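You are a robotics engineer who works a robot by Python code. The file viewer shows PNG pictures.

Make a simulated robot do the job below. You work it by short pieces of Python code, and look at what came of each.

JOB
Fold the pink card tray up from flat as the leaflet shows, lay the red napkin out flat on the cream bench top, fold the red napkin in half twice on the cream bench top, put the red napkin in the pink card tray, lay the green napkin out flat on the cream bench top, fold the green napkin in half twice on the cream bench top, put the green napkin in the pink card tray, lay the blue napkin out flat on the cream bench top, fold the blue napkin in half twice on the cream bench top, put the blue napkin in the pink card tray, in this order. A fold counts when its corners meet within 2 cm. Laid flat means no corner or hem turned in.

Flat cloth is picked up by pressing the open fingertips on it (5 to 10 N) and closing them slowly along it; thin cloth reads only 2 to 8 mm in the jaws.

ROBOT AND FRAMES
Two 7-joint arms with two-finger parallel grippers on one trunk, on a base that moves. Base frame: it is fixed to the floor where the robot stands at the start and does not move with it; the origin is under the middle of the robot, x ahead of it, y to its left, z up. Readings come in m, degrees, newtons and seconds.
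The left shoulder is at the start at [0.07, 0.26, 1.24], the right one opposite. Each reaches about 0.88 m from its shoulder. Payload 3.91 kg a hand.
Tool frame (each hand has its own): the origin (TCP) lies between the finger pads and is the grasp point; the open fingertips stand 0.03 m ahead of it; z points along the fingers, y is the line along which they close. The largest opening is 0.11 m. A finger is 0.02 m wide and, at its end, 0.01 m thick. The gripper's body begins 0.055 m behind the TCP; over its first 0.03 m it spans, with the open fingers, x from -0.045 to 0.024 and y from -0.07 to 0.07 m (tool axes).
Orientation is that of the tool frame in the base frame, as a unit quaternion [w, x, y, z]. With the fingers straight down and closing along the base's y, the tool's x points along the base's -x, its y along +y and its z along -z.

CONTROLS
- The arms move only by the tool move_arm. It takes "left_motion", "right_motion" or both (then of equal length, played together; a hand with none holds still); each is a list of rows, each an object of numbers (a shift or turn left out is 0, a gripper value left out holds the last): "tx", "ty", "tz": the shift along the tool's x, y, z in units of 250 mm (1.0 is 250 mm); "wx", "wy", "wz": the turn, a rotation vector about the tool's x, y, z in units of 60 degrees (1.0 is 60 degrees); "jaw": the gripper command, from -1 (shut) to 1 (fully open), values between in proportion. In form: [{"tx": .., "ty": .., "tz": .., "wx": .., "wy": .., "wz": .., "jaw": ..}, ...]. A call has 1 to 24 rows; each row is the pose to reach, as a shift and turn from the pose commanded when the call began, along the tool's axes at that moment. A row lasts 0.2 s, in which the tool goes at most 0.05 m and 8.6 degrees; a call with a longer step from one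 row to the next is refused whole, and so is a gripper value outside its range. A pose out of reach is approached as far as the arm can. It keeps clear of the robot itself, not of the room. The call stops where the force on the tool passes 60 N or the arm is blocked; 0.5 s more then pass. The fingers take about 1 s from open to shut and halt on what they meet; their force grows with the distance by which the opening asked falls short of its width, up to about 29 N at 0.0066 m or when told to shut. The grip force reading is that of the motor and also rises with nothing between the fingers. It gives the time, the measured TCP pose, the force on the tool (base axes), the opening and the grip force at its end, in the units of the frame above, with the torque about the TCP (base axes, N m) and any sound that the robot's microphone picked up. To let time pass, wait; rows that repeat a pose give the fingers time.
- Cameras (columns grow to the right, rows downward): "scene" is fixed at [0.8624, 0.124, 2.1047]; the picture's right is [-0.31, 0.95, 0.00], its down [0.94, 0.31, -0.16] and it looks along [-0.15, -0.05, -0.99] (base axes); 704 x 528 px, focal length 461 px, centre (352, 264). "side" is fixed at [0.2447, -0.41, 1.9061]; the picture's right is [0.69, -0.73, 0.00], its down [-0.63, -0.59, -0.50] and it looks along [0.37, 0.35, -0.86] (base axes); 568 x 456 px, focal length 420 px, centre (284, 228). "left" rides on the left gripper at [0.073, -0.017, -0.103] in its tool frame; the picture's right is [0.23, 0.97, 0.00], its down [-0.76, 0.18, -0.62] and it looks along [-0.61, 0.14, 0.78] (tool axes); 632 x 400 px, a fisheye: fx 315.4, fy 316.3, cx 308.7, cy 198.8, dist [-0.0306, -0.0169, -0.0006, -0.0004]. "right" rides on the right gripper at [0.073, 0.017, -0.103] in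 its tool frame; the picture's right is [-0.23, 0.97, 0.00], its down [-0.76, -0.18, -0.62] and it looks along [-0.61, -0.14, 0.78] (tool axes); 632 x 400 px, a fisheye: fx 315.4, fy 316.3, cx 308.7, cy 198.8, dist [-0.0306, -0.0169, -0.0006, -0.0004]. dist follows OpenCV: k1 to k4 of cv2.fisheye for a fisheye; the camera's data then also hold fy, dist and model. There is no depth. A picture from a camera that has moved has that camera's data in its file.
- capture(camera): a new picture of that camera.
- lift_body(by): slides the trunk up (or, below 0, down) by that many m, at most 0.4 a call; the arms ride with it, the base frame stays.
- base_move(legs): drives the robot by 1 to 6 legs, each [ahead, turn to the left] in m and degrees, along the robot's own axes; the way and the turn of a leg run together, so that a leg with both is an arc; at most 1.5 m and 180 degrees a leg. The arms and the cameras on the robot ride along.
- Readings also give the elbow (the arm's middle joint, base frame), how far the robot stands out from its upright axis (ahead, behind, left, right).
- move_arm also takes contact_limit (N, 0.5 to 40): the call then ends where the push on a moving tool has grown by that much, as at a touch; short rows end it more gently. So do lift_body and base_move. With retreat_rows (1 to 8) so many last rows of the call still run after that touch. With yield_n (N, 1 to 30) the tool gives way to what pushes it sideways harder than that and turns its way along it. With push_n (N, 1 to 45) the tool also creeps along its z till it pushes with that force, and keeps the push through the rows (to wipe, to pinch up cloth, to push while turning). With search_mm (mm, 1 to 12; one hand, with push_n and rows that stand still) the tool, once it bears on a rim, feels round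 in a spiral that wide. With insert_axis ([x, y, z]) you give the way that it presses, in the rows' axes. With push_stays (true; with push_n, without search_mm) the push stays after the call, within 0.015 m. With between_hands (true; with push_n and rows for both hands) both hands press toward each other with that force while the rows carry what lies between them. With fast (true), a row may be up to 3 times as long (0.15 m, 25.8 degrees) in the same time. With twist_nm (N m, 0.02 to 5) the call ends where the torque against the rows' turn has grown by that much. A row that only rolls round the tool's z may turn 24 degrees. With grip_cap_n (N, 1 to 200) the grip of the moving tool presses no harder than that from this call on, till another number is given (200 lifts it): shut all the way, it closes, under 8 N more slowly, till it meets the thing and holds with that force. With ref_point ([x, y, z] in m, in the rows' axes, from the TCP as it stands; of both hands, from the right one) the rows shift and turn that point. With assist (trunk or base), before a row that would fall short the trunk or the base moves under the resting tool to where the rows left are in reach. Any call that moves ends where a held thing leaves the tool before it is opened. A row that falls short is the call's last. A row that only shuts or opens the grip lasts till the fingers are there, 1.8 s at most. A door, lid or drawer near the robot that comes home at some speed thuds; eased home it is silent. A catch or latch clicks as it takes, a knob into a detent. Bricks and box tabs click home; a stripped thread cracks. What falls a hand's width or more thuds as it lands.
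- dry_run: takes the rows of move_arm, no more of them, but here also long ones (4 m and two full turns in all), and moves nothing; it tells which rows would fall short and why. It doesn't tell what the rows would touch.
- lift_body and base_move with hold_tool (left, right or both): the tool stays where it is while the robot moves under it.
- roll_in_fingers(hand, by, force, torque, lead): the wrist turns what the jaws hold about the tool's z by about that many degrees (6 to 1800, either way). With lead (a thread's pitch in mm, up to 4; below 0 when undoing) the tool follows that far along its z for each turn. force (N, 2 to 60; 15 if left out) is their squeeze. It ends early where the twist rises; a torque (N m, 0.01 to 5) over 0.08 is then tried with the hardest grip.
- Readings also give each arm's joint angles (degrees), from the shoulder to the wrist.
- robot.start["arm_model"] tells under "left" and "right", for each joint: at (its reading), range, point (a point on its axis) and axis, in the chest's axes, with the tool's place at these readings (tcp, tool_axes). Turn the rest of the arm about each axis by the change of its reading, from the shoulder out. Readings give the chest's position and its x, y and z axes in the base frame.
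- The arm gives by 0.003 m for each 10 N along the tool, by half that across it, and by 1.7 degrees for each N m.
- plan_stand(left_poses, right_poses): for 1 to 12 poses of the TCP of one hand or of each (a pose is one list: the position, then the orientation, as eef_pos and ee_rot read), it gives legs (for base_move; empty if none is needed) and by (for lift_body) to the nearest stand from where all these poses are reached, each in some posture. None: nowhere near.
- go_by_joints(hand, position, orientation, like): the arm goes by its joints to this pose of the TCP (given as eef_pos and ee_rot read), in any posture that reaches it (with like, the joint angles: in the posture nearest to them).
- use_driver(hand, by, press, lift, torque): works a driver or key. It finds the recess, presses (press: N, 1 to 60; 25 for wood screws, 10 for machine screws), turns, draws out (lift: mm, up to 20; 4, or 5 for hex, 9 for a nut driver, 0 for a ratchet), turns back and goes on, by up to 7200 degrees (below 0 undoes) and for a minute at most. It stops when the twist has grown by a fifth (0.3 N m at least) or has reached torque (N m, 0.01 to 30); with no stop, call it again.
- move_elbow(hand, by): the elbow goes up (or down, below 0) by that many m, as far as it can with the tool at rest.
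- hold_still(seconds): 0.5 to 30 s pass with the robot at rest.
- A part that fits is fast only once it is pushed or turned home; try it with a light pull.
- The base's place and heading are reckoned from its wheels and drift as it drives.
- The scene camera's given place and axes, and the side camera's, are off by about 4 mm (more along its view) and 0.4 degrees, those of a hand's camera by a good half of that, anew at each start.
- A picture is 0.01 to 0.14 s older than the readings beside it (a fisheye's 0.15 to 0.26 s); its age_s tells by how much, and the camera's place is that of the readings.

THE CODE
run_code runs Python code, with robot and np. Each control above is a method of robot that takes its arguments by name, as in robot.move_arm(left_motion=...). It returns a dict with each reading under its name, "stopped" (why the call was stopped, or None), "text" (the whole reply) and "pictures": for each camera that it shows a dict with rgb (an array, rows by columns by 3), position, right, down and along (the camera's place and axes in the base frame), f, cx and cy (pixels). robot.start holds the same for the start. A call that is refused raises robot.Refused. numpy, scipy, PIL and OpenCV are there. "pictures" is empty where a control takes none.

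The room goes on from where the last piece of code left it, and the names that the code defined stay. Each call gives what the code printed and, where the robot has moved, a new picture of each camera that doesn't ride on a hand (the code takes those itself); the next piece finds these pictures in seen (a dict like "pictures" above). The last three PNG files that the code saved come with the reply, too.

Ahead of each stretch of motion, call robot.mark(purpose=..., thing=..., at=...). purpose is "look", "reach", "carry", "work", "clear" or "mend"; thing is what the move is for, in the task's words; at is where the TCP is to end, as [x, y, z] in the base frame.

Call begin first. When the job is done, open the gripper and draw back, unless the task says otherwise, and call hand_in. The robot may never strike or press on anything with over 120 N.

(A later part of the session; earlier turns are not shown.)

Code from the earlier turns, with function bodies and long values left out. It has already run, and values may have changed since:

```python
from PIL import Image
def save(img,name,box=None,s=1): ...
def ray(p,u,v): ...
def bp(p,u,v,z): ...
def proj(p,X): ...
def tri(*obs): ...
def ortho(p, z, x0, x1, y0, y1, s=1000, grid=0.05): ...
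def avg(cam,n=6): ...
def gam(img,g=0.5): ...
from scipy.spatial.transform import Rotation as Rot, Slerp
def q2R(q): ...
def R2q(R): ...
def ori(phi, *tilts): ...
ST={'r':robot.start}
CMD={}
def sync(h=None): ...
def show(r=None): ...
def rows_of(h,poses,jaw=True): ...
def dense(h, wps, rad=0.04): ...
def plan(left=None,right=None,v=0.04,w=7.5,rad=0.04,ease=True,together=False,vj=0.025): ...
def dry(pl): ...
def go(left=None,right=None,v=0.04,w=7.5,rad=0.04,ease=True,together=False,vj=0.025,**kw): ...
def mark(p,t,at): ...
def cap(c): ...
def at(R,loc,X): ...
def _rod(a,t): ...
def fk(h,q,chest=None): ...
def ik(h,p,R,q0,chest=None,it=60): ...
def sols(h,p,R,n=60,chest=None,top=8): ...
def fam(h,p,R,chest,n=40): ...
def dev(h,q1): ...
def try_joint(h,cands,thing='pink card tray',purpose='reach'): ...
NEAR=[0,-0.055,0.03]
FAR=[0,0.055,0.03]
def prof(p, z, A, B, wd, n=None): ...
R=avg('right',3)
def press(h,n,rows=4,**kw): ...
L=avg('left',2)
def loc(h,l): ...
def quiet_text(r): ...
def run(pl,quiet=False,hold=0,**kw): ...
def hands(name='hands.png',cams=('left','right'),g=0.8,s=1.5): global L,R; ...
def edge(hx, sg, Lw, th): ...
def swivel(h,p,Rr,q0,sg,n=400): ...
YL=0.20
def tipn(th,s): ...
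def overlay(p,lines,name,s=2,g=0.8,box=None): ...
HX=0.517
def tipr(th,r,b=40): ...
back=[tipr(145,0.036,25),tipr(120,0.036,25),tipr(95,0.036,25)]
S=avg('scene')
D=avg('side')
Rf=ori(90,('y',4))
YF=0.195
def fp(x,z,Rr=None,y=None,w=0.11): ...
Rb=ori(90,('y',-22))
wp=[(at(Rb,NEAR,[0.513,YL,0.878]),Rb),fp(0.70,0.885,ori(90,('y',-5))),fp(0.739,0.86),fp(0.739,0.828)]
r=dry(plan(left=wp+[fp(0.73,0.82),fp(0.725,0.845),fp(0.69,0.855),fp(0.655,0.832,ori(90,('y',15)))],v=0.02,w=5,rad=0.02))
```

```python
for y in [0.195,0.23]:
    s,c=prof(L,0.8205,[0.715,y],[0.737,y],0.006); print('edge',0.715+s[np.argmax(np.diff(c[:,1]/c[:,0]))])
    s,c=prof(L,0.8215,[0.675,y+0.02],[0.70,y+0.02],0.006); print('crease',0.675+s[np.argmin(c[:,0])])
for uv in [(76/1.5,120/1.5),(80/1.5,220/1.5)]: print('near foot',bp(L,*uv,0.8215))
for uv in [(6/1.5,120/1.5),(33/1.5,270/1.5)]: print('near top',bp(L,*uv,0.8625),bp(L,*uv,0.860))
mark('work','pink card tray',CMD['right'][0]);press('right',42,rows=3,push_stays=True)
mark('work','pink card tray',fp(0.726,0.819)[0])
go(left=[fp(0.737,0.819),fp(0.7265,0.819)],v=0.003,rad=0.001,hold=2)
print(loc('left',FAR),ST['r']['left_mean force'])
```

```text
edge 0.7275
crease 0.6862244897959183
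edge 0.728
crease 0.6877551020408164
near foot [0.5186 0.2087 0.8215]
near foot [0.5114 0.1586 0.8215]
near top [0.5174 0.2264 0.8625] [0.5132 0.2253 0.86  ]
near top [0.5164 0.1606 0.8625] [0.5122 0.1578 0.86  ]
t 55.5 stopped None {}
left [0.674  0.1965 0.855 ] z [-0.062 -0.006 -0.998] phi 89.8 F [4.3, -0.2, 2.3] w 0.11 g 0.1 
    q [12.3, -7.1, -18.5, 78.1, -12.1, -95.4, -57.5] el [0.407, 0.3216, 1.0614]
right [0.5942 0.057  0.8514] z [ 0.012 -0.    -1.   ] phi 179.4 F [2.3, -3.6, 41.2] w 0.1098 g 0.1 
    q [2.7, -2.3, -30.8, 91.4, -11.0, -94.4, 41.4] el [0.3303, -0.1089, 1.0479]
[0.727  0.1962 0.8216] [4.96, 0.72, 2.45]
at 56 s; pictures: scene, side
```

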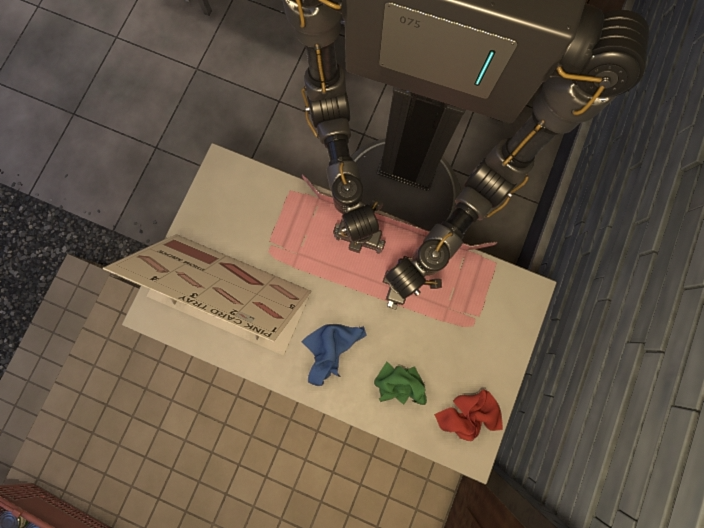

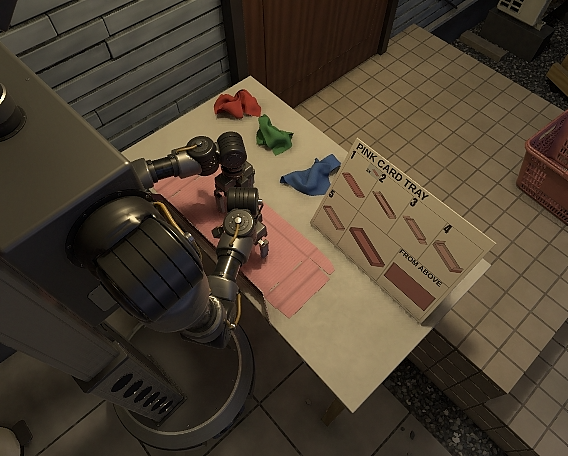

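```python
go(left=[fp(0.7235,0.8192)],v=0.003,hold=2)
print(loc('left',FAR),ST['r']['left_mean force'],ST['r']['right_mean force'])
L=avg('left',3);save(gam(L['rgb'],0.6),'h.png',(340,110,480,230),8)
```

```text
t 56.6 stopped None {}
left [0.6738 0.1968 0.8537] z [-0.057 -0.008 -0.998] phi 89.7 F [9.7, 0.6, 0.4] w 0.11 g 0.1 
    q [12.0, -6.9, -18.5, 78.6, -12.2, -95.3, -57.5] el [0.4033, 0.3232, 1.0614]
right [0.5941 0.0571 0.8514] z [ 0.01 -0.   -1.  ] phi 179.4 F [1.4, -4.2, 42.7] w 0.1098 g 0.0 
    q [2.7, -2.3, -30.8, 91.5, -11.0, -94.5, 41.3] el [0.3303, -0.1089, 1.0479]
[0.727  0.1962 0.8206] [10.47, 0.31, 0.52] [0.65, -2.61, 42.37]
at 57 s; pictures: scene, side, h.png
```

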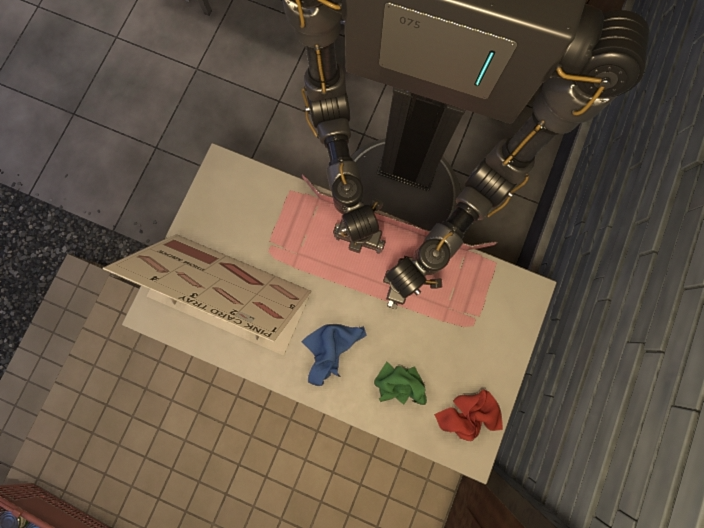

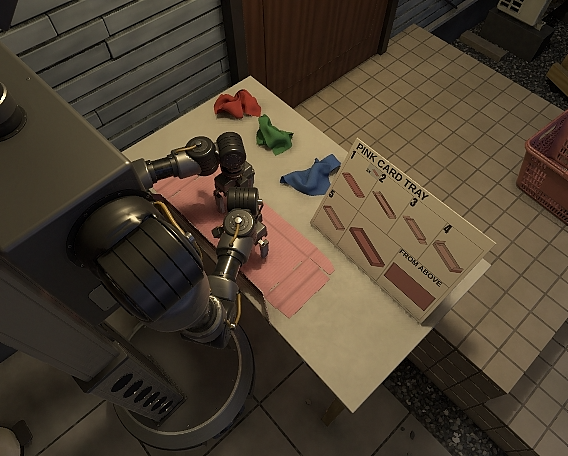

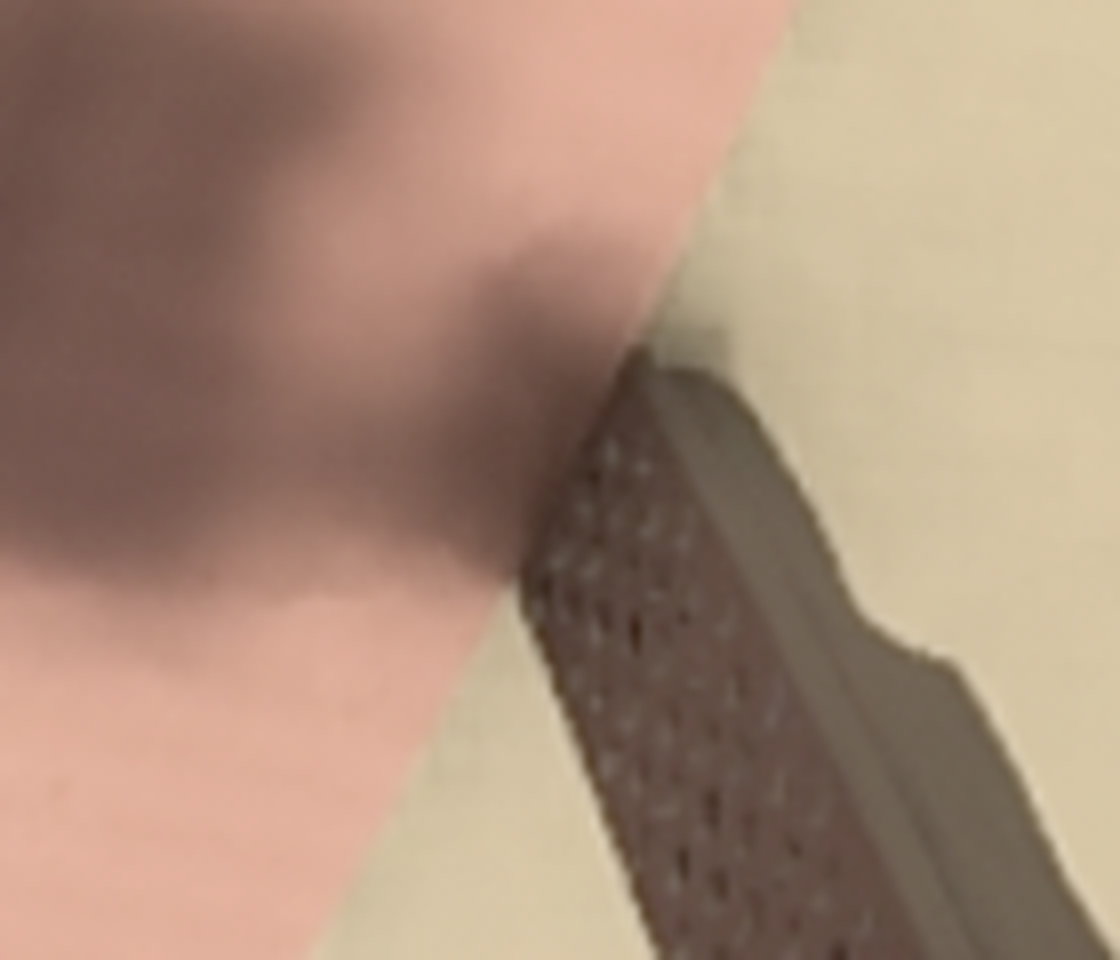

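```python
HF=0.6855
def farc(th,pre,dz=0.0):
    t=np.radians(th); return fp(HF+0.0415*np.cos(t)-pre,0.8195+0.0415*np.sin(t)+dz)
wp=[fp(0.7215,0.8194),farc(8,0.0057,0.001),farc(16,0.0057,0.0015),farc(25,0.0055,0.001),farc(35,0.005,0)]
mark('work','pink card tray',wp[-1][0])
go(left=wp,v=0.005,rad=0.002,hold=1)
print(loc('left',FAR));hands()
```

```text
>> stops so far: 1, the hardest at 84 N | stopped in row 2 (right hand): the force on the tool passed its limit at 84 N (the readings are from after the stop); the commanded pose is now the measured one
t 57.4 stopped stopped in row 2 (right hand): the force on the tool passed its limit at 84 N (the readings are from after the stop); the commanded pose is now the measured one {}
left [0.6725 0.1959 0.8549] z [-0.054 -0.003 -0.999] phi 89.7 F [-0.9, -1.2, 2.9] w 0.1098 g 0.1 
    q [11.7, -6.8, -18.9, 79.4, -12.2, -95.7, -57.3] el [0.4009, 0.3254, 1.0625]
right [0.5939 0.0573 0.8518] z [ 0.008 -0.    -1.   ] phi 179.8 F [0.2, 0.0, 3.0] w 0.1099 g 0.1 
    q [2.6, -2.4, -30.7, 91.7, -11.1, -94.9, 41.0] el [0.3326, -0.1114, 1.0451]
[0.7258 0.1955 0.822 ]
at 57 s; hardest force stop 84 N; pictures: scene, side, hands.png
```

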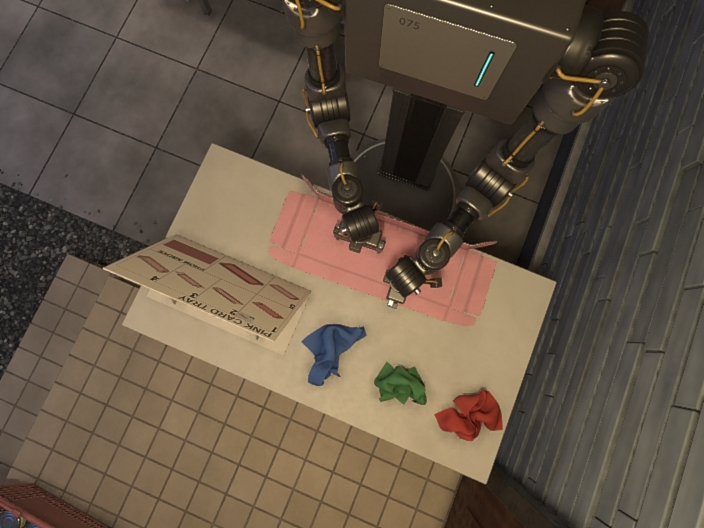

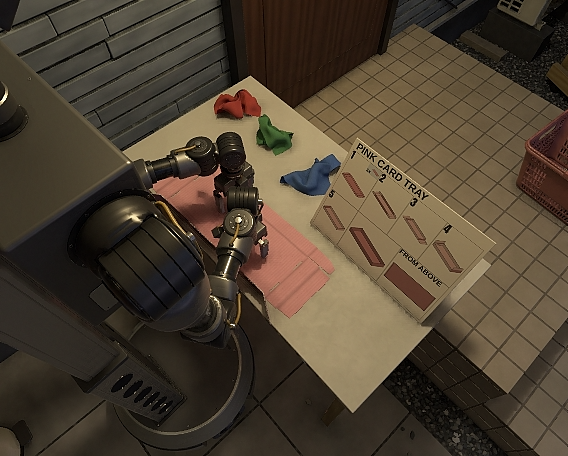

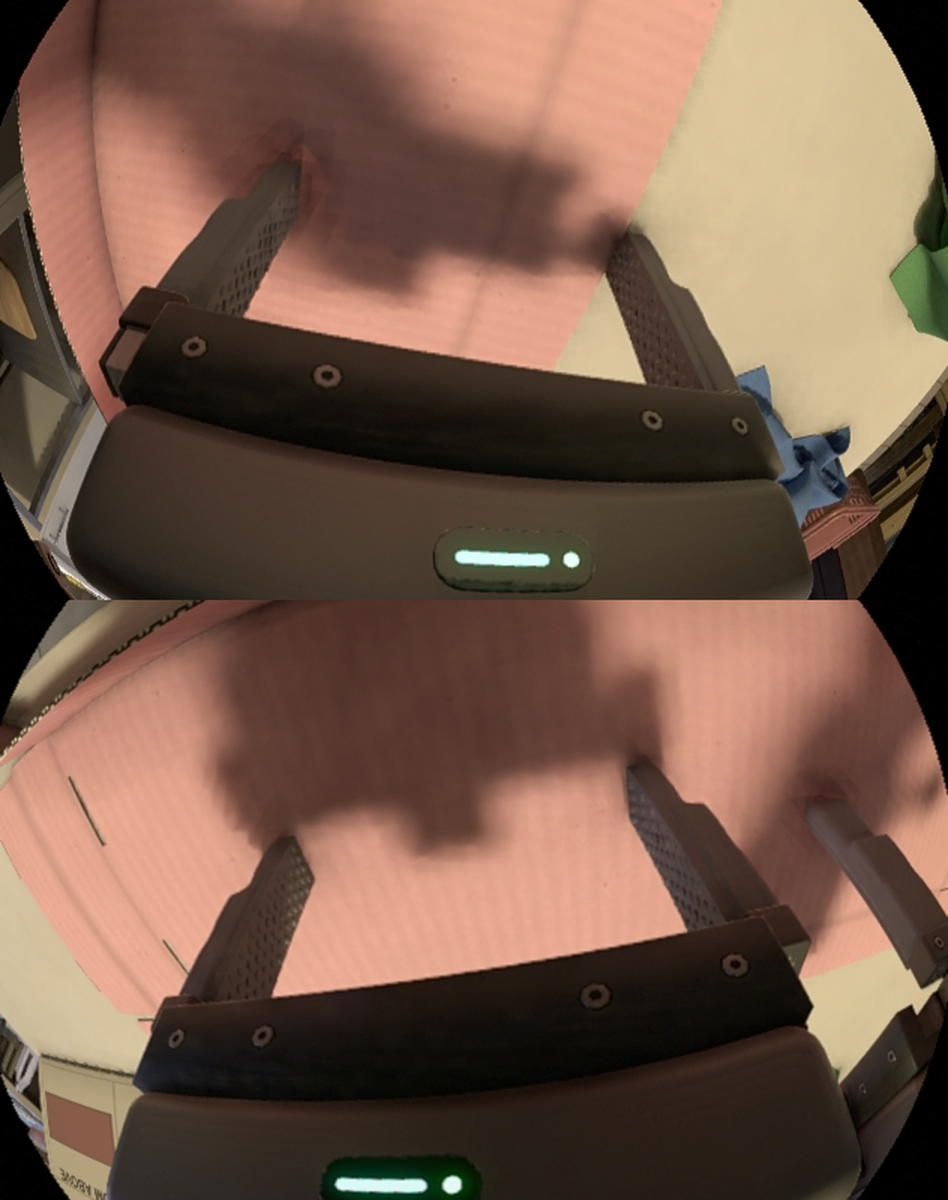

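```python
def fpb(x,z,b,y,w):
    Rr=ori(90,('y',b)); return (at(Rr,[0,w/2,0.03],[x,y,z]),Rr,w)
def farpath(y,HF):
    out=[fpb(HF+0.05,0.83,8,y,0.06),fpb(HF+0.036,0.8195,8,y,0.06)]
    for th,b,r,w in [(20,8,.036,.06),(45,12,.037,.06),(70,20,.036,.06),(100,25,.035,.05),(130,28,.035,.03),(160,28,.036,.02)]:
        t=np.radians(th); out.append(fpb(HF+r*np.cos(t),0.8215+r*np.sin(t),b,y,w))
    return out
for y in [0.10,0.115,0.13,0.15]:
    print(y,end=' ');dry(plan(left=[fp(0.735,0.835)]+farpath(y,0.684),v=0.015,w=4,rad=0.005))
for y,yh in [(0.125,0.097),(0.14,0.11),(0.15,0.11)]:
    print(y,yh,end=' ');dry(plan(left=[fp(0.735,0.835)]+farpath(y,0.684),right=[([0.59,0.057,0.856],),([0.588,yh,0.856],)]+[([0.588,yh,0.852],)]*7,together=True,v=0.015,w=4,rad=0.005))
```

```text
0.1 dry(18): left hand would fall short: row 3, 4, 5, 6, 7, 8, 9, 10, 11, 12, 13, 14, 15, 16, 17, 18 (row 3: the arm would meet the robot's body; short by 0.014 m and 1.0 degrees; the last pose is in reach with the trunk moved by -0.25 m; with assist the robot looks for a place from which the rows are in reach)
0.115 dry(17): left hand would fall short: row 3, 4, 5, 6, 7, 8, 9, 10, 11, 12, 13, 14, 15, 16, 17 (row 3: the arm would meet the robot's body; short by 0.014 m and 1.0 degrees; another posture of the arm reaches the last pose; with assist the robot looks for a place from which the rows are in reach)
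0.13 dry(16): left hand would fall short: row 3, 4, 5, 6, 7, 8, 9, 10, 11, 12, 13, 14, 15, 16 (row 3: the arm would meet the robot's body; short by 0.014 m and 1.0 degrees; another posture of the arm reaches the last pose; with assist the robot looks for a place from which the rows are in reach)
0.15 dry(15): left hand would fall short: row 3, 4, 5, 6, 7, 8, 9, 10, 11, 12, 13, 14, 15 (row 3: the arm would meet the robot's body; short by 0.014 m and 1.0 degrees; another posture of the arm reaches the last pose; with assist the robot looks for a place from which the rows are in reach)
0.125 0.097 dry(16): left hand would fall short: row 3, 4, 5, 6, 7, 8, 9, 10, 11, 12, 13, 14, 15, 16 (row 3: the arm would meet the robot's body; short by 0.015 m and 1.0 degrees; another posture of the arm reaches the last pose; with assist the robot looks for a place from which the rows are in reach)
0.14 0.11 dry(15): left hand would fall short: row 3, 4, 5, 6, 7, 8, 9, 10, 11, 12, 13, 14, 15 (row 3: the arm would meet the robot's body; short by 0.015 m and 1.0 degrees; another posture of the arm reaches the last pose; with assist the robot looks for a place from which the rows are in reach)
0.15 0.11 dry(15): left hand would fall short: row 3, 4, 5, 6, 7, 8, 9, 10, 11, 12, 13, 14, 15 (row 3: the arm would meet the robot's body; short by 0.014 m and 1.0 degrees; another posture of the arm reaches the last pose; with assist the robot looks for a place from which the rows are in reach)
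at 57 s; pictures: scene, side
```

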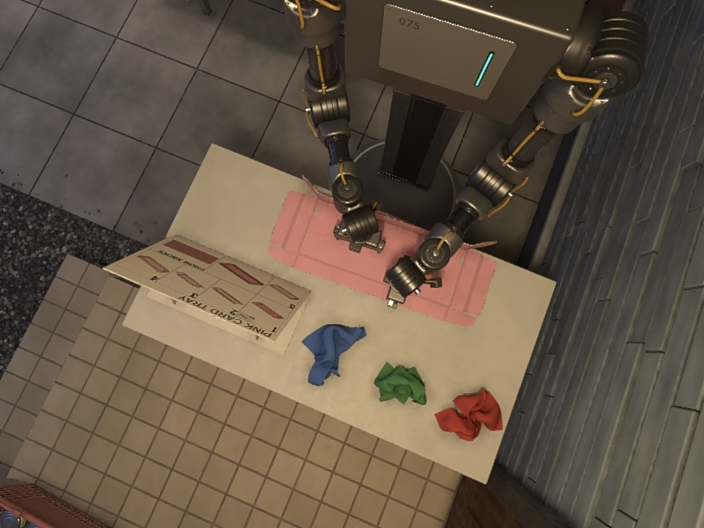

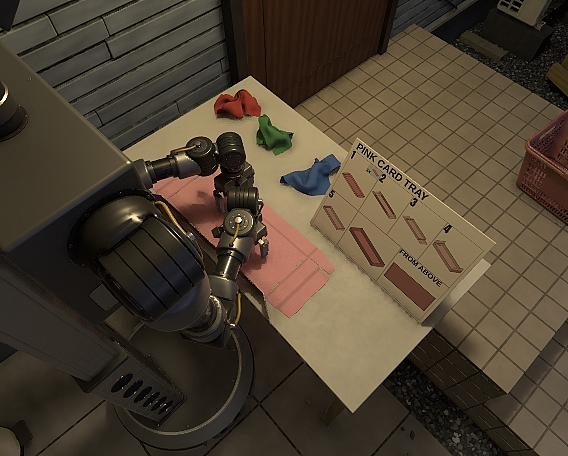

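```python
S=avg('scene')
# register the scene camera to the present readings by the blank's slots
a=ortho(S,0.8205,0.44,0.78,-0.25,0.5,1600);b=ortho(R,0.8205,0.44,0.78,-0.25,0.5,1600);c=ortho(L,0.8205,0.44,0.78,-0.25,0.5,1600)
Image.fromarray(np.vstack([np.array(a),np.array(b),np.array(c)])).save('o2.png')
for y in [-0.35,-0.25,0.5,0.58]:
    s,cc=prof(S,0.8195,[0.43,y],[0.57,y],0.01); print('scene bench edge',y,0.43+s[np.argmax(np.diff(cc[:,0]))])
for b in [25,32,40]:
    pl=plan(left=[fp(0.735,0.85),fpb(0.70,0.86,b,0.21,0.11),fpb(0.64,0.826,b,0.21,0.11),fpb(0.61,0.826,b,0.21,0.11),fpb(0.71,0.826,b,0.21,0.11),fpb(0.70,0.85,b,0.21,0.11),fpb(0.65,0.835,25,0.21,0.08)],
            right=[([0.55,0.057,0.852],),([0.482,0.057,0.851],ori(177,('y',-9))),([0.482,0.057,0.851],),([0.482,0.057,0.851],),([0.582,0.057,0.851],ori(180)),([0.582,0.057,0.851],),([0.582,0.057,0.851],)],together=True,v=0.025,w=5,rad=0.005)
    print(b,end=' ');dry(pl)
```

```text
scene bench edge -0.35 0.4611111111111111
scene bench edge -0.25 0.46913978494623654
scene bench edge 0.5 0.5298566308243727
scene bench edge 0.58 0.5358781362007168
25 dry(18): left hand would fall short: row 6, 7, 8, 9, 10, 11, 12, 13, 14, 15, 16, 17, 18 (row 6: the arm would meet the robot's body; short by 0.006 m and 3.0 degrees; another posture of the arm reaches the last pose; with assist the robot looks for a place from which the rows are in reach)
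32 dry(20): left hand would fall short: row 7, 8, 9, 10, 11, 12, 13, 14, 15, 16, 17, 18, 19, 20 (row 7: joint 6 at its end (1 is at the shoulder); short by 0.009 m and 7.0 degrees; another posture of the arm reaches the last pose; with assist the robot looks for a place from which the rows are in reach)
40 dry(23): left hand would fall short: row 7, 8, 9, 10, 11, 12, 13, 14, 15, 16, 17, 18, 19, 20, 21, 22, 23 (row 7: joint 6 at its end (1 is at the shoulder); short by 0.005 m and 5.0 degrees; another posture of the arm reaches the last pose; with assist the robot looks for a place from which the rows are in reach)
at 57 s; pictures: scene, side, o2.png
```

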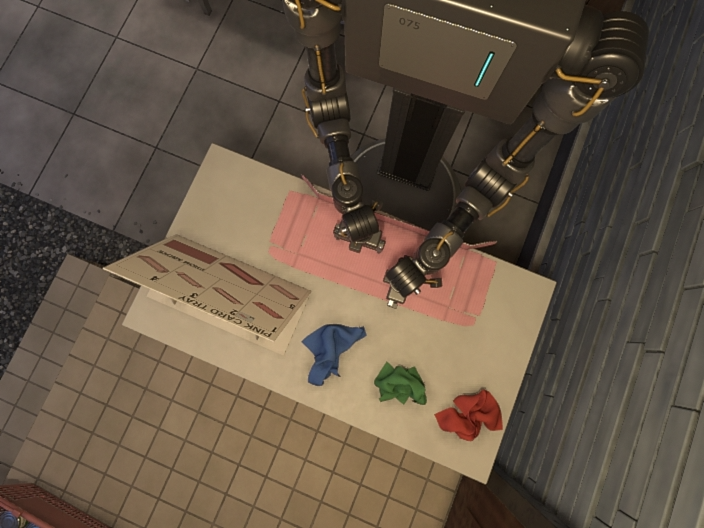

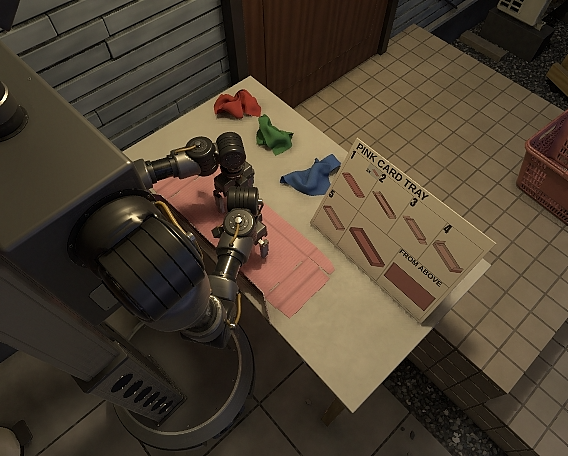

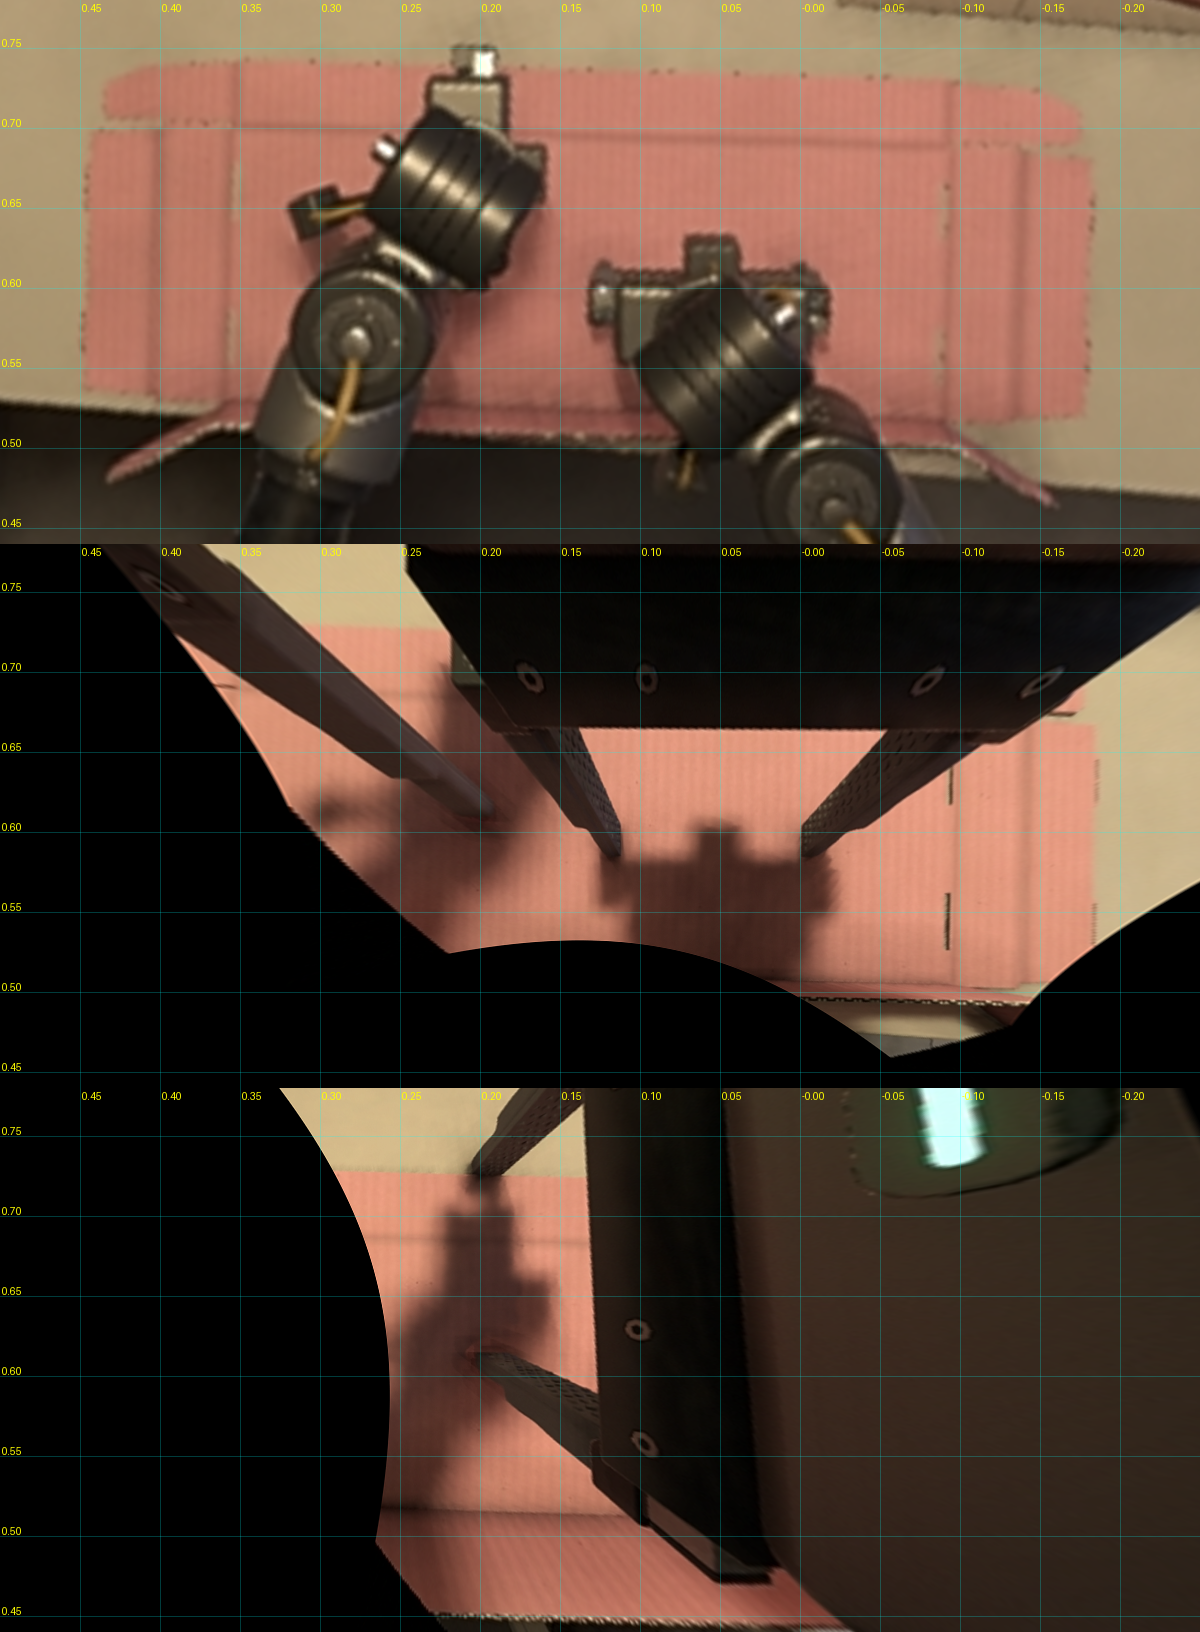

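```python
def swivel(h,p,Rr,q0,sg,n=400):
    q,ok=ik(h,p,Rr,q0); out=[q.copy()]; prev=None
    for k in range(n):
        pp,Rm,pts,axs=fk(h,q); J=np.vstack([np.cross(axs,pp-pts).T,0.2*axs.T]); nv=np.linalg.svd(J)[2][-1]
        if prev is None: nv=nv*np.sign(nv[2])*sg
        elif nv@prev<0: nv=-nv
        prev=nv; q=q+nv*2
        for _ in range(2):
            pp,Rm,pts,axs=fk(h,q); J=np.vstack([np.cross(axs,pp-pts).T,0.2*axs.T])
            e=np.r_[p-pp,0.2*Rot.from_matrix(Rr.as_matrix()@Rm.T).as_rotvec()]; q=q+np.degrees(np.linalg.pinv(J)@e)
        out.append(q.copy())
    return np.array(out)
q0=ST['r']['left_joint angles']
for p,Rr,_ in [fp(0.735,0.835),fpb(0.76,0.84,-10,0.25,0.11)]:
  for sg in [-1,1]:
    Q=swivel('left',p,Rr,q0,sg,150)
    for q in Q[::15]: print(q.round(0),fk('left',q)[2][3].round(2))
    print()
p,Rr,_=fpb(0.70,0.85,30,0.22,0.11);fam('left',p,Rr,None,60)
p,Rr,_=fpb(0.61,0.826,35,0.21,0.11);fam('left',p,Rr,None,60)
```

```text
[ 13.  -8. -18.  79. -12. -98. -58.] [0.41 0.32 1.06]
[ 14.  -7. -25.  79.  11. -98. -75.] [0.41 0.32 1.06]
[ 16.  -6. -31.  77.  35. -99. -92.] [0.42 0.32 1.07]
[  18.   -7.  -36.   72.   58.  -99. -110.] [0.44 0.31 1.08]
[  22.  -10.  -38.   65.   79.  -98. -129.] [0.46 0.29 1.09]
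[  24.  -16.  -29.   58.   94.  -91. -150.] [0.47 0.26 1.1 ]
[  24.  -24.  -10.   58.   94.  -74. -162.] [0.46 0.22 1.12]
[  26.  -32.   11.   60.   89.  -57. -171.] [0.46 0.18 1.14]
[  31.  -39.   32.   64.   83.  -42. -179.] [0.47 0.15 1.17]
[  39.  -44.   55.   67.   75.  -28. -187.] [0.49 0.13 1.21]
[  49.  -47.   77.   70.   67.  -17. -195.] [0.51 0.12 1.24]

[ 13.  -8. -18.  79. -12. -98. -58.] [0.41 0.32 1.06]
[ 15.  -9. -11.  77. -36. -99. -41.] [0.42 0.31 1.07]
[ 17. -10.  -5.  72. -58. -99. -23.] [0.44 0.31 1.08]
[ 22. -10.  -2.  65. -79. -98.  -3.] [0.46 0.31 1.09]
[ 27.  -7. -10.  58. -94. -91.  17.] [0.49 0.32 1.1 ]
[ 33.  -1. -29.  58. -94. -74.  30.] [0.52 0.35 1.12]
[ 39.   4. -50.  61. -89. -56.  39.] [0.55 0.38 1.14]
[ 47.   8. -70.  64. -82. -40.  47.] [0.58 0.4  1.17]
[ 56.   8. -91.  68. -73. -25.  56.] [0.61 0.4  1.21]
[  65.    6. -111.   71.  -62.  -12.   66.] [0.64 0.39 1.25]
[  74.    2. -130.   75.  -48.   -2.   78.] [0.65 0.36 1.3 ]

[  9.   2. -20.  87. -12. -86. -56.] [0.38 0.38 1.05]
[  8.   0. -24.  87.  10. -86. -76.] [0.38 0.36 1.05]
[  9.  -2. -26.  86.  32. -85. -95.] [0.38 0.35 1.05]
[  10.   -6.  -25.   82.   53.  -83. -116.] [0.39 0.32 1.06]
[  12.  -14.  -17.   79.   68.  -76. -138.] [0.4  0.28 1.07]
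[  14.  -24.   -1.   78.   73.  -65. -158.] [0.41 0.22 1.09]
[  18.  -34.   19.   79.   70.  -53. -172.] [0.42 0.17 1.13]
[  26.  -42.   41.   80.   63.  -42. -184.] [0.44 0.14 1.17]
[  37.  -47.   64.   82.   56.  -33. -194.] [0.47 0.12 1.21]
[  49.  -48.   87.   83.   48.  -26. -203.] [0.5  0.11 1.24]
[  62.  -47.  110.   85.   39.  -21. -212.] [0.54 0.12 1.28]

[  9.   2. -20.  87. -12. -86. -56.] [0.38 0.38 1.05]
[ 11.   3. -18.  85. -34. -85. -36.] [0.4  0.39 1.06]
[ 15.   5. -20.  82. -55. -82. -15.] [0.42 0.4  1.06]
[ 22.   9. -29.  79. -69. -75.   7.] [0.46 0.42 1.08]
[ 30.  15. -47.  78. -73. -64.  25.] [0.5  0.45 1.11]
[ 40.  19. -67.  79. -69. -52.  39.] [0.55 0.47 1.15]
[ 52.  20. -89.  80. -63. -41.  51.] [0.59 0.47 1.19]
[  63.   17. -110.   82.  -54.  -31.   63.] [0.62 0.46 1.24]
[  72.   11. -130.   84.  -42.  -23.   75.] [0.65 0.42 1.29]
[  80.    1. -150.   86.  -29.  -17.   87.] [0.66 0.37 1.33]
[  84.  -10. -168.   87.  -15.  -13.  101.] [0.66 0.3  1.35]

     margin 19 [  72.   -1. -126.   55.  -65.   31.   59.] [0.65 0.34 1.29]
     margin 22 [  68.    3. -124.   69.  -62.   24.   69.] [0.64 0.36 1.26]
at 57 s; pictures: none, as the robot has not moved
```

```python
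wp=[fp(0.733,0.84),fpb(0.76,0.845,-10,0.255,0.11)]
mark('mend','pink card tray',wp[-1][0])
go(left=wp,v=0.03,w=6,rad=0.015,quiet=True)
r=robot.move_elbow(hand='left',by=0.18);ST['r']=r;show();print(quiet_text(r))
for b in [32,40]:
    pl=plan(left=[fpb(0.75,0.85,5,0.24,0.11),fpb(0.70,0.86,b,0.21,0.11),fpb(0.64,0.826,b,0.21,0.11),fpb(0.61,0.826,b,0.21,0.11),fpb(0.71,0.826,b,0.21,0.11),fpb(0.70,0.85,b,0.21,0.11),fpb(0.65,0.835,25,0.21,0.08)],
            right=[([0.55,0.057,0.852],),([0.482,0.057,0.851],ori(177,('y',-9))),([0.482,0.057,0.851],),([0.482,0.057,0.851],),([0.582,0.057,0.851],ori(180)),([0.582,0.057,0.851],),([0.582,0.057,0.851],)],together=True,v=0.025,w=5,rad=0.005)
    print(b,end=' ');dry(pl)
```

```text
>> stops so far: 1, the hardest at 84 N
t 62.1 stopped None {}
left [0.7023 0.2565 0.861 ] z [ 0.166 -0.002 -0.986] phi 90.4 F [0.9, -0.5, 0.1] w 0.11 g 0.0 
    q [47.9, 20.4, -80.7, 80.3, -66.2, -44.3, 47.2] el [0.5734, 0.4778, 1.1795]
right [0.5942 0.0574 0.8518] z [ 0.008 -0.    -1.   ] phi 179.7 F [-0.6, 0.2, 3.8] w 0.1098 g 0.1 
    q [2.6, -2.4, -30.7, 91.7, -11.0, -94.9, 41.1] el [0.3326, -0.1114, 1.0451]
['left hand out of reach, approached as far as the arm can: row 1', 'stops so far: 1, the hardest at 84 N']
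32 dry(21): every row is in reach
40 dry(24): left hand would fall short: row 18, 19, 20 (row 18: joint 3 at its end (1 is at the shoulder); short by 0.013 m and 0.0 degrees; another posture of the arm reaches the last pose; with assist the robot looks for a place from which the rows are in reach)
at 62 s; pictures: scene, side
```

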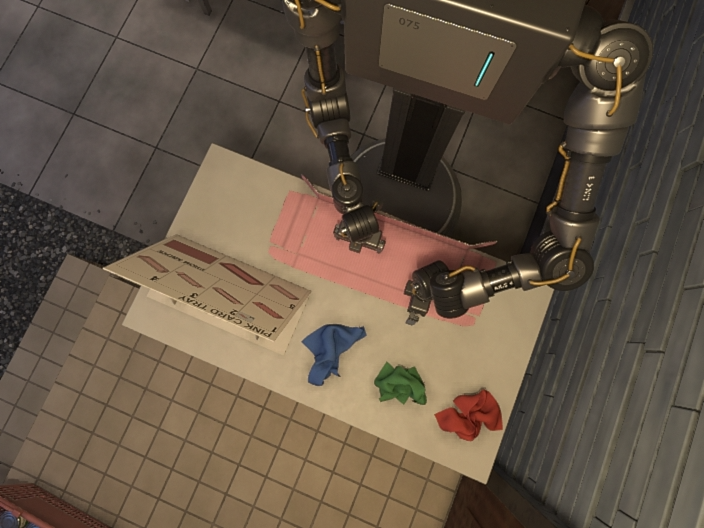

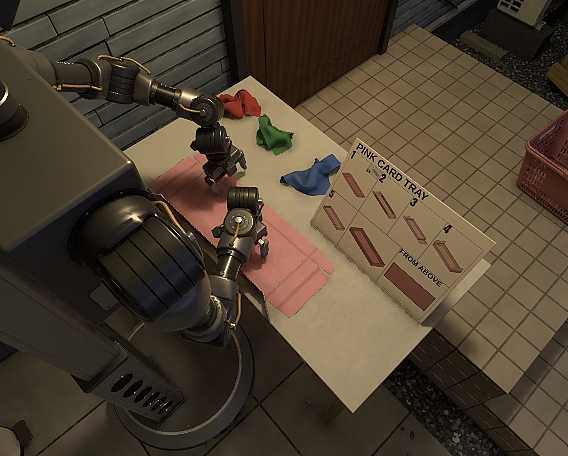

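```python
TIP=[0,0,0.03]
BE=np.array([np.sin(np.radians(4.6)),np.cos(np.radians(4.6)),0])   # along the bench edge
Rt=ori(177.0,(BE,-9))
sync('right')
wp=[(at(ori(178.5),TIP,[0.54,0.057,0.8215]),ori(178.5)),(at(ori(177.5,(BE,-3)),TIP,[0.505,0.057,0.822]),ori(177.5,(BE,-3))),(at(Rt,TIP,[0.4825,0.057,0.8215]),Rt)]
mark('work','pink card tray',wp[-1][0])
go(right=wp,v=0.014,w=2.5,rad=0.02,hold=2,push_n=9,push_stays=True)
print(loc('right',TIP));hands()
```

```text
>> stops so far: 1, the hardest at 84 N
t 65.0 stopped None {}
left [0.7026 0.2567 0.8612] z [ 0.166 -0.002 -0.986] phi 90.2 F [0.8, 0.2, -0.2] w 0.1101 g 0.0 
    q [47.9, 20.3, -80.5, 80.2, -66.2, -44.2, 47.0] el [0.5734, 0.4778, 1.1795]
right [0.4804 0.0579 0.8512] z [ 0.157 -0.014 -0.987] phi 177.3 F [1.7, -0.2, 9.0] w 0.1098 g 0.1 
    q [1.2, 15.8, -62.4, 107.5, -4.1, -90.5, 69.4] el [0.3089, -0.2167, 1.053]
[0.4851 0.0575 0.8216]
at 65 s; pictures: scene, side, hands.png
```

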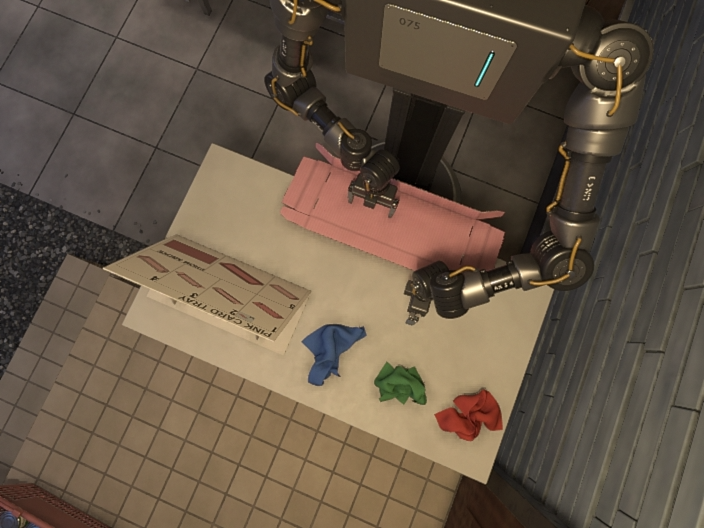

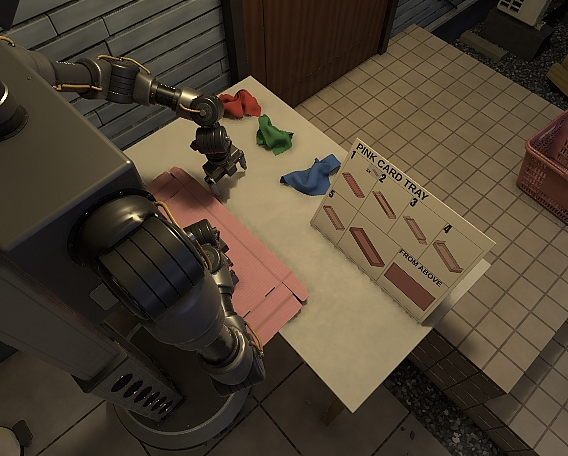

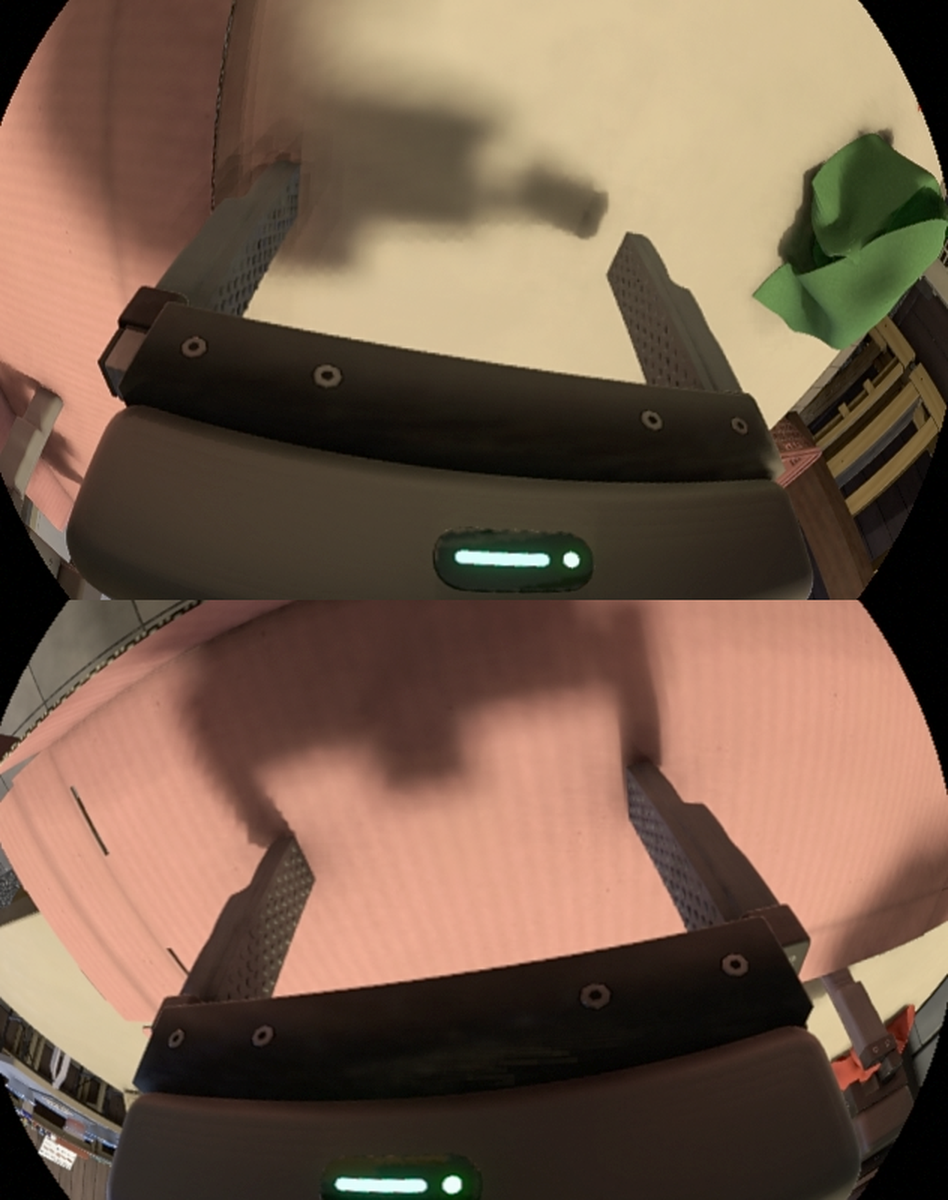

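```python
for z in [0.835,0.84,0.845]:
    print(z,bp(L,232/1.5,20/1.5,z),bp(L,213/1.5,190/1.5,z),'| R',bp(R,810/1.5,378/1.5,z),bp(R,930/1.5,335/1.5,z))
B=33;YF=0.205
def ramp(x,z,b=B,w=0.11,y=None):
    Rr=ori(85.5,(BE,b)); return (at(Rr,[0,w/2,0.03],[x,y or YF,z]),Rr,w)
wp=[ramp(0.735,0.85,10,y=0.24),ramp(0.68,0.84,B,y=0.215),ramp(0.645,0.8275),ramp(0.622,0.8275)]
r=dry(plan(left=wp,v=0.025,w=6,rad=0.02))
if 'every row' in r['text']:
    mark('reach','pink card tray',wp[-1][0]);go(left=wp,v=0.025,w=6,rad=0.02);print(loc('left',FAR));hands()
```

```text
0.835 [0.6326 0.3127 0.835 ] [0.6289 0.2607 0.835 ] | R [0.6369 0.2314 0.835 ] [0.653  0.3794 0.835 ]
0.84 [0.6341 0.3134 0.84  ] [0.6305 0.2634 0.84  ] | R [0.6254 0.2244 0.84  ] [0.6408 0.3655 0.84  ]
0.845 [0.6356 0.314  0.845 ] [0.6321 0.2661 0.845 ] | R [0.614  0.2173 0.845 ] [0.6287 0.3515 0.845 ]
dry(12): every row is in reach
  >> stops so far: 1, the hardest at 84 N
t 67.7 stopped None {}
left [0.5941 0.2091 0.8814] z [-0.547  0.035 -0.837] phi 85.6 F [-0.2, -0.4, 0.2] w 0.1101 g 0.0 
    q [64.1, 2.0, -114.8, 62.5, -72.7, 16.9, 58.3] el [0.6328, 0.3616, 1.2484]
right [0.4786 0.0576 0.8535] z [ 0.155 -0.014 -0.988] phi 177.3 F [2.2, -0.2, 8.2] w 0.1098 g 0.1 
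    q [1.2, 15.8, -62.7, 107.1, -4.1, -90.0, 69.6] el [0.3127, -0.2188, 1.0504]
[0.6236 0.2064 0.8262]
at 68 s; pictures: scene, side, hands.png
```

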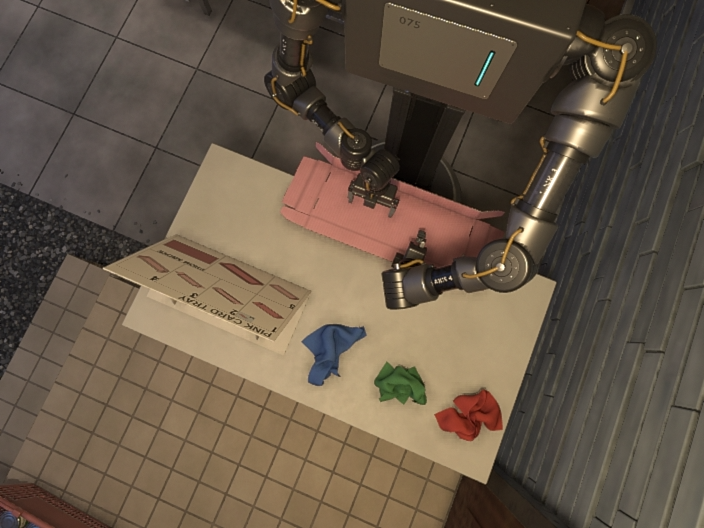

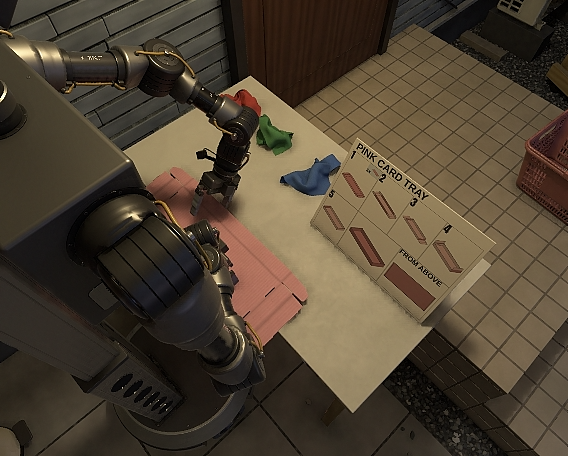

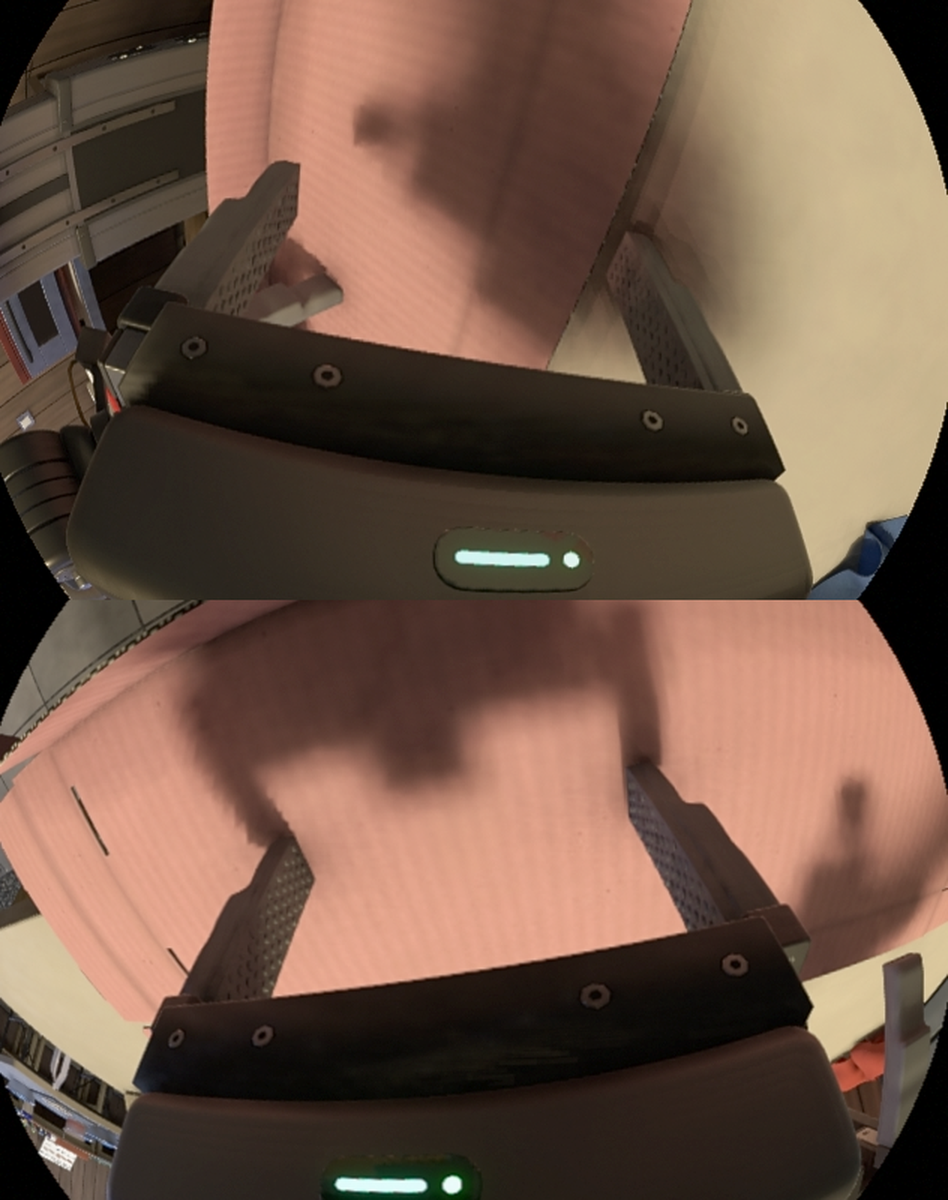

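```python
def quiet_text(r):
    return [l for l in r['text'].split('\n') if not l.startswith(('time','left_','right_','trunk tr','robot x','stands','chest','left joints','right joints','stops so far: 1,'))]
B=40;YF=0.168
BN=np.array([np.cos(np.radians(4.6)),-np.sin(np.radians(4.6)),0])
sync('right');T0=loc('right',TIP)
def rh(d,dz,tilt): 
    Rr=ori(177.0,(BE,-tilt)); return (at(Rr,TIP,T0+d*BN+[0,0,dz]),Rr)
def lramp(d,z,b=40,w=0.11): return ramp(0.609+d*BN[0],z,b,w,YF+d*BN[1])
wl=[lramp(0.014,0.828),lramp(0,0.8275),lramp(0.071,0.8275),lramp(0.067,0.8275),lramp(0.062,0.845,36,0.09),lramp(0.035,0.857,30,0.06),lramp(0.0,0.834,25,0.03)]
wr=[rh(0,0,9),rh(0,0,9),rh(0.07,0.007,6),rh(0.07,-0.005,0)]+[rh(0.07,-0.005,0)]*3
r=dry(plan(left=wl,right=wr,together=True,v=0.012,w=4,rad=0.003))
if 'every row' in r['text']:
    mark('reach','pink card tray',wl[1][0]);go(left=wl[:2],v=0.012,w=4,rad=0.005);print(loc('left',FAR));hands()
```

```text
dry(20): left hand would fall short: row 10, 11, 12, 13 (row 10: joint 3 at its end (1 is at the shoulder); short by 0.013 m and 0.0 degrees; another posture of the arm reaches the last pose; with assist the robot looks for a place from which the rows are in reach)
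at 68 s; pictures: scene, side
```

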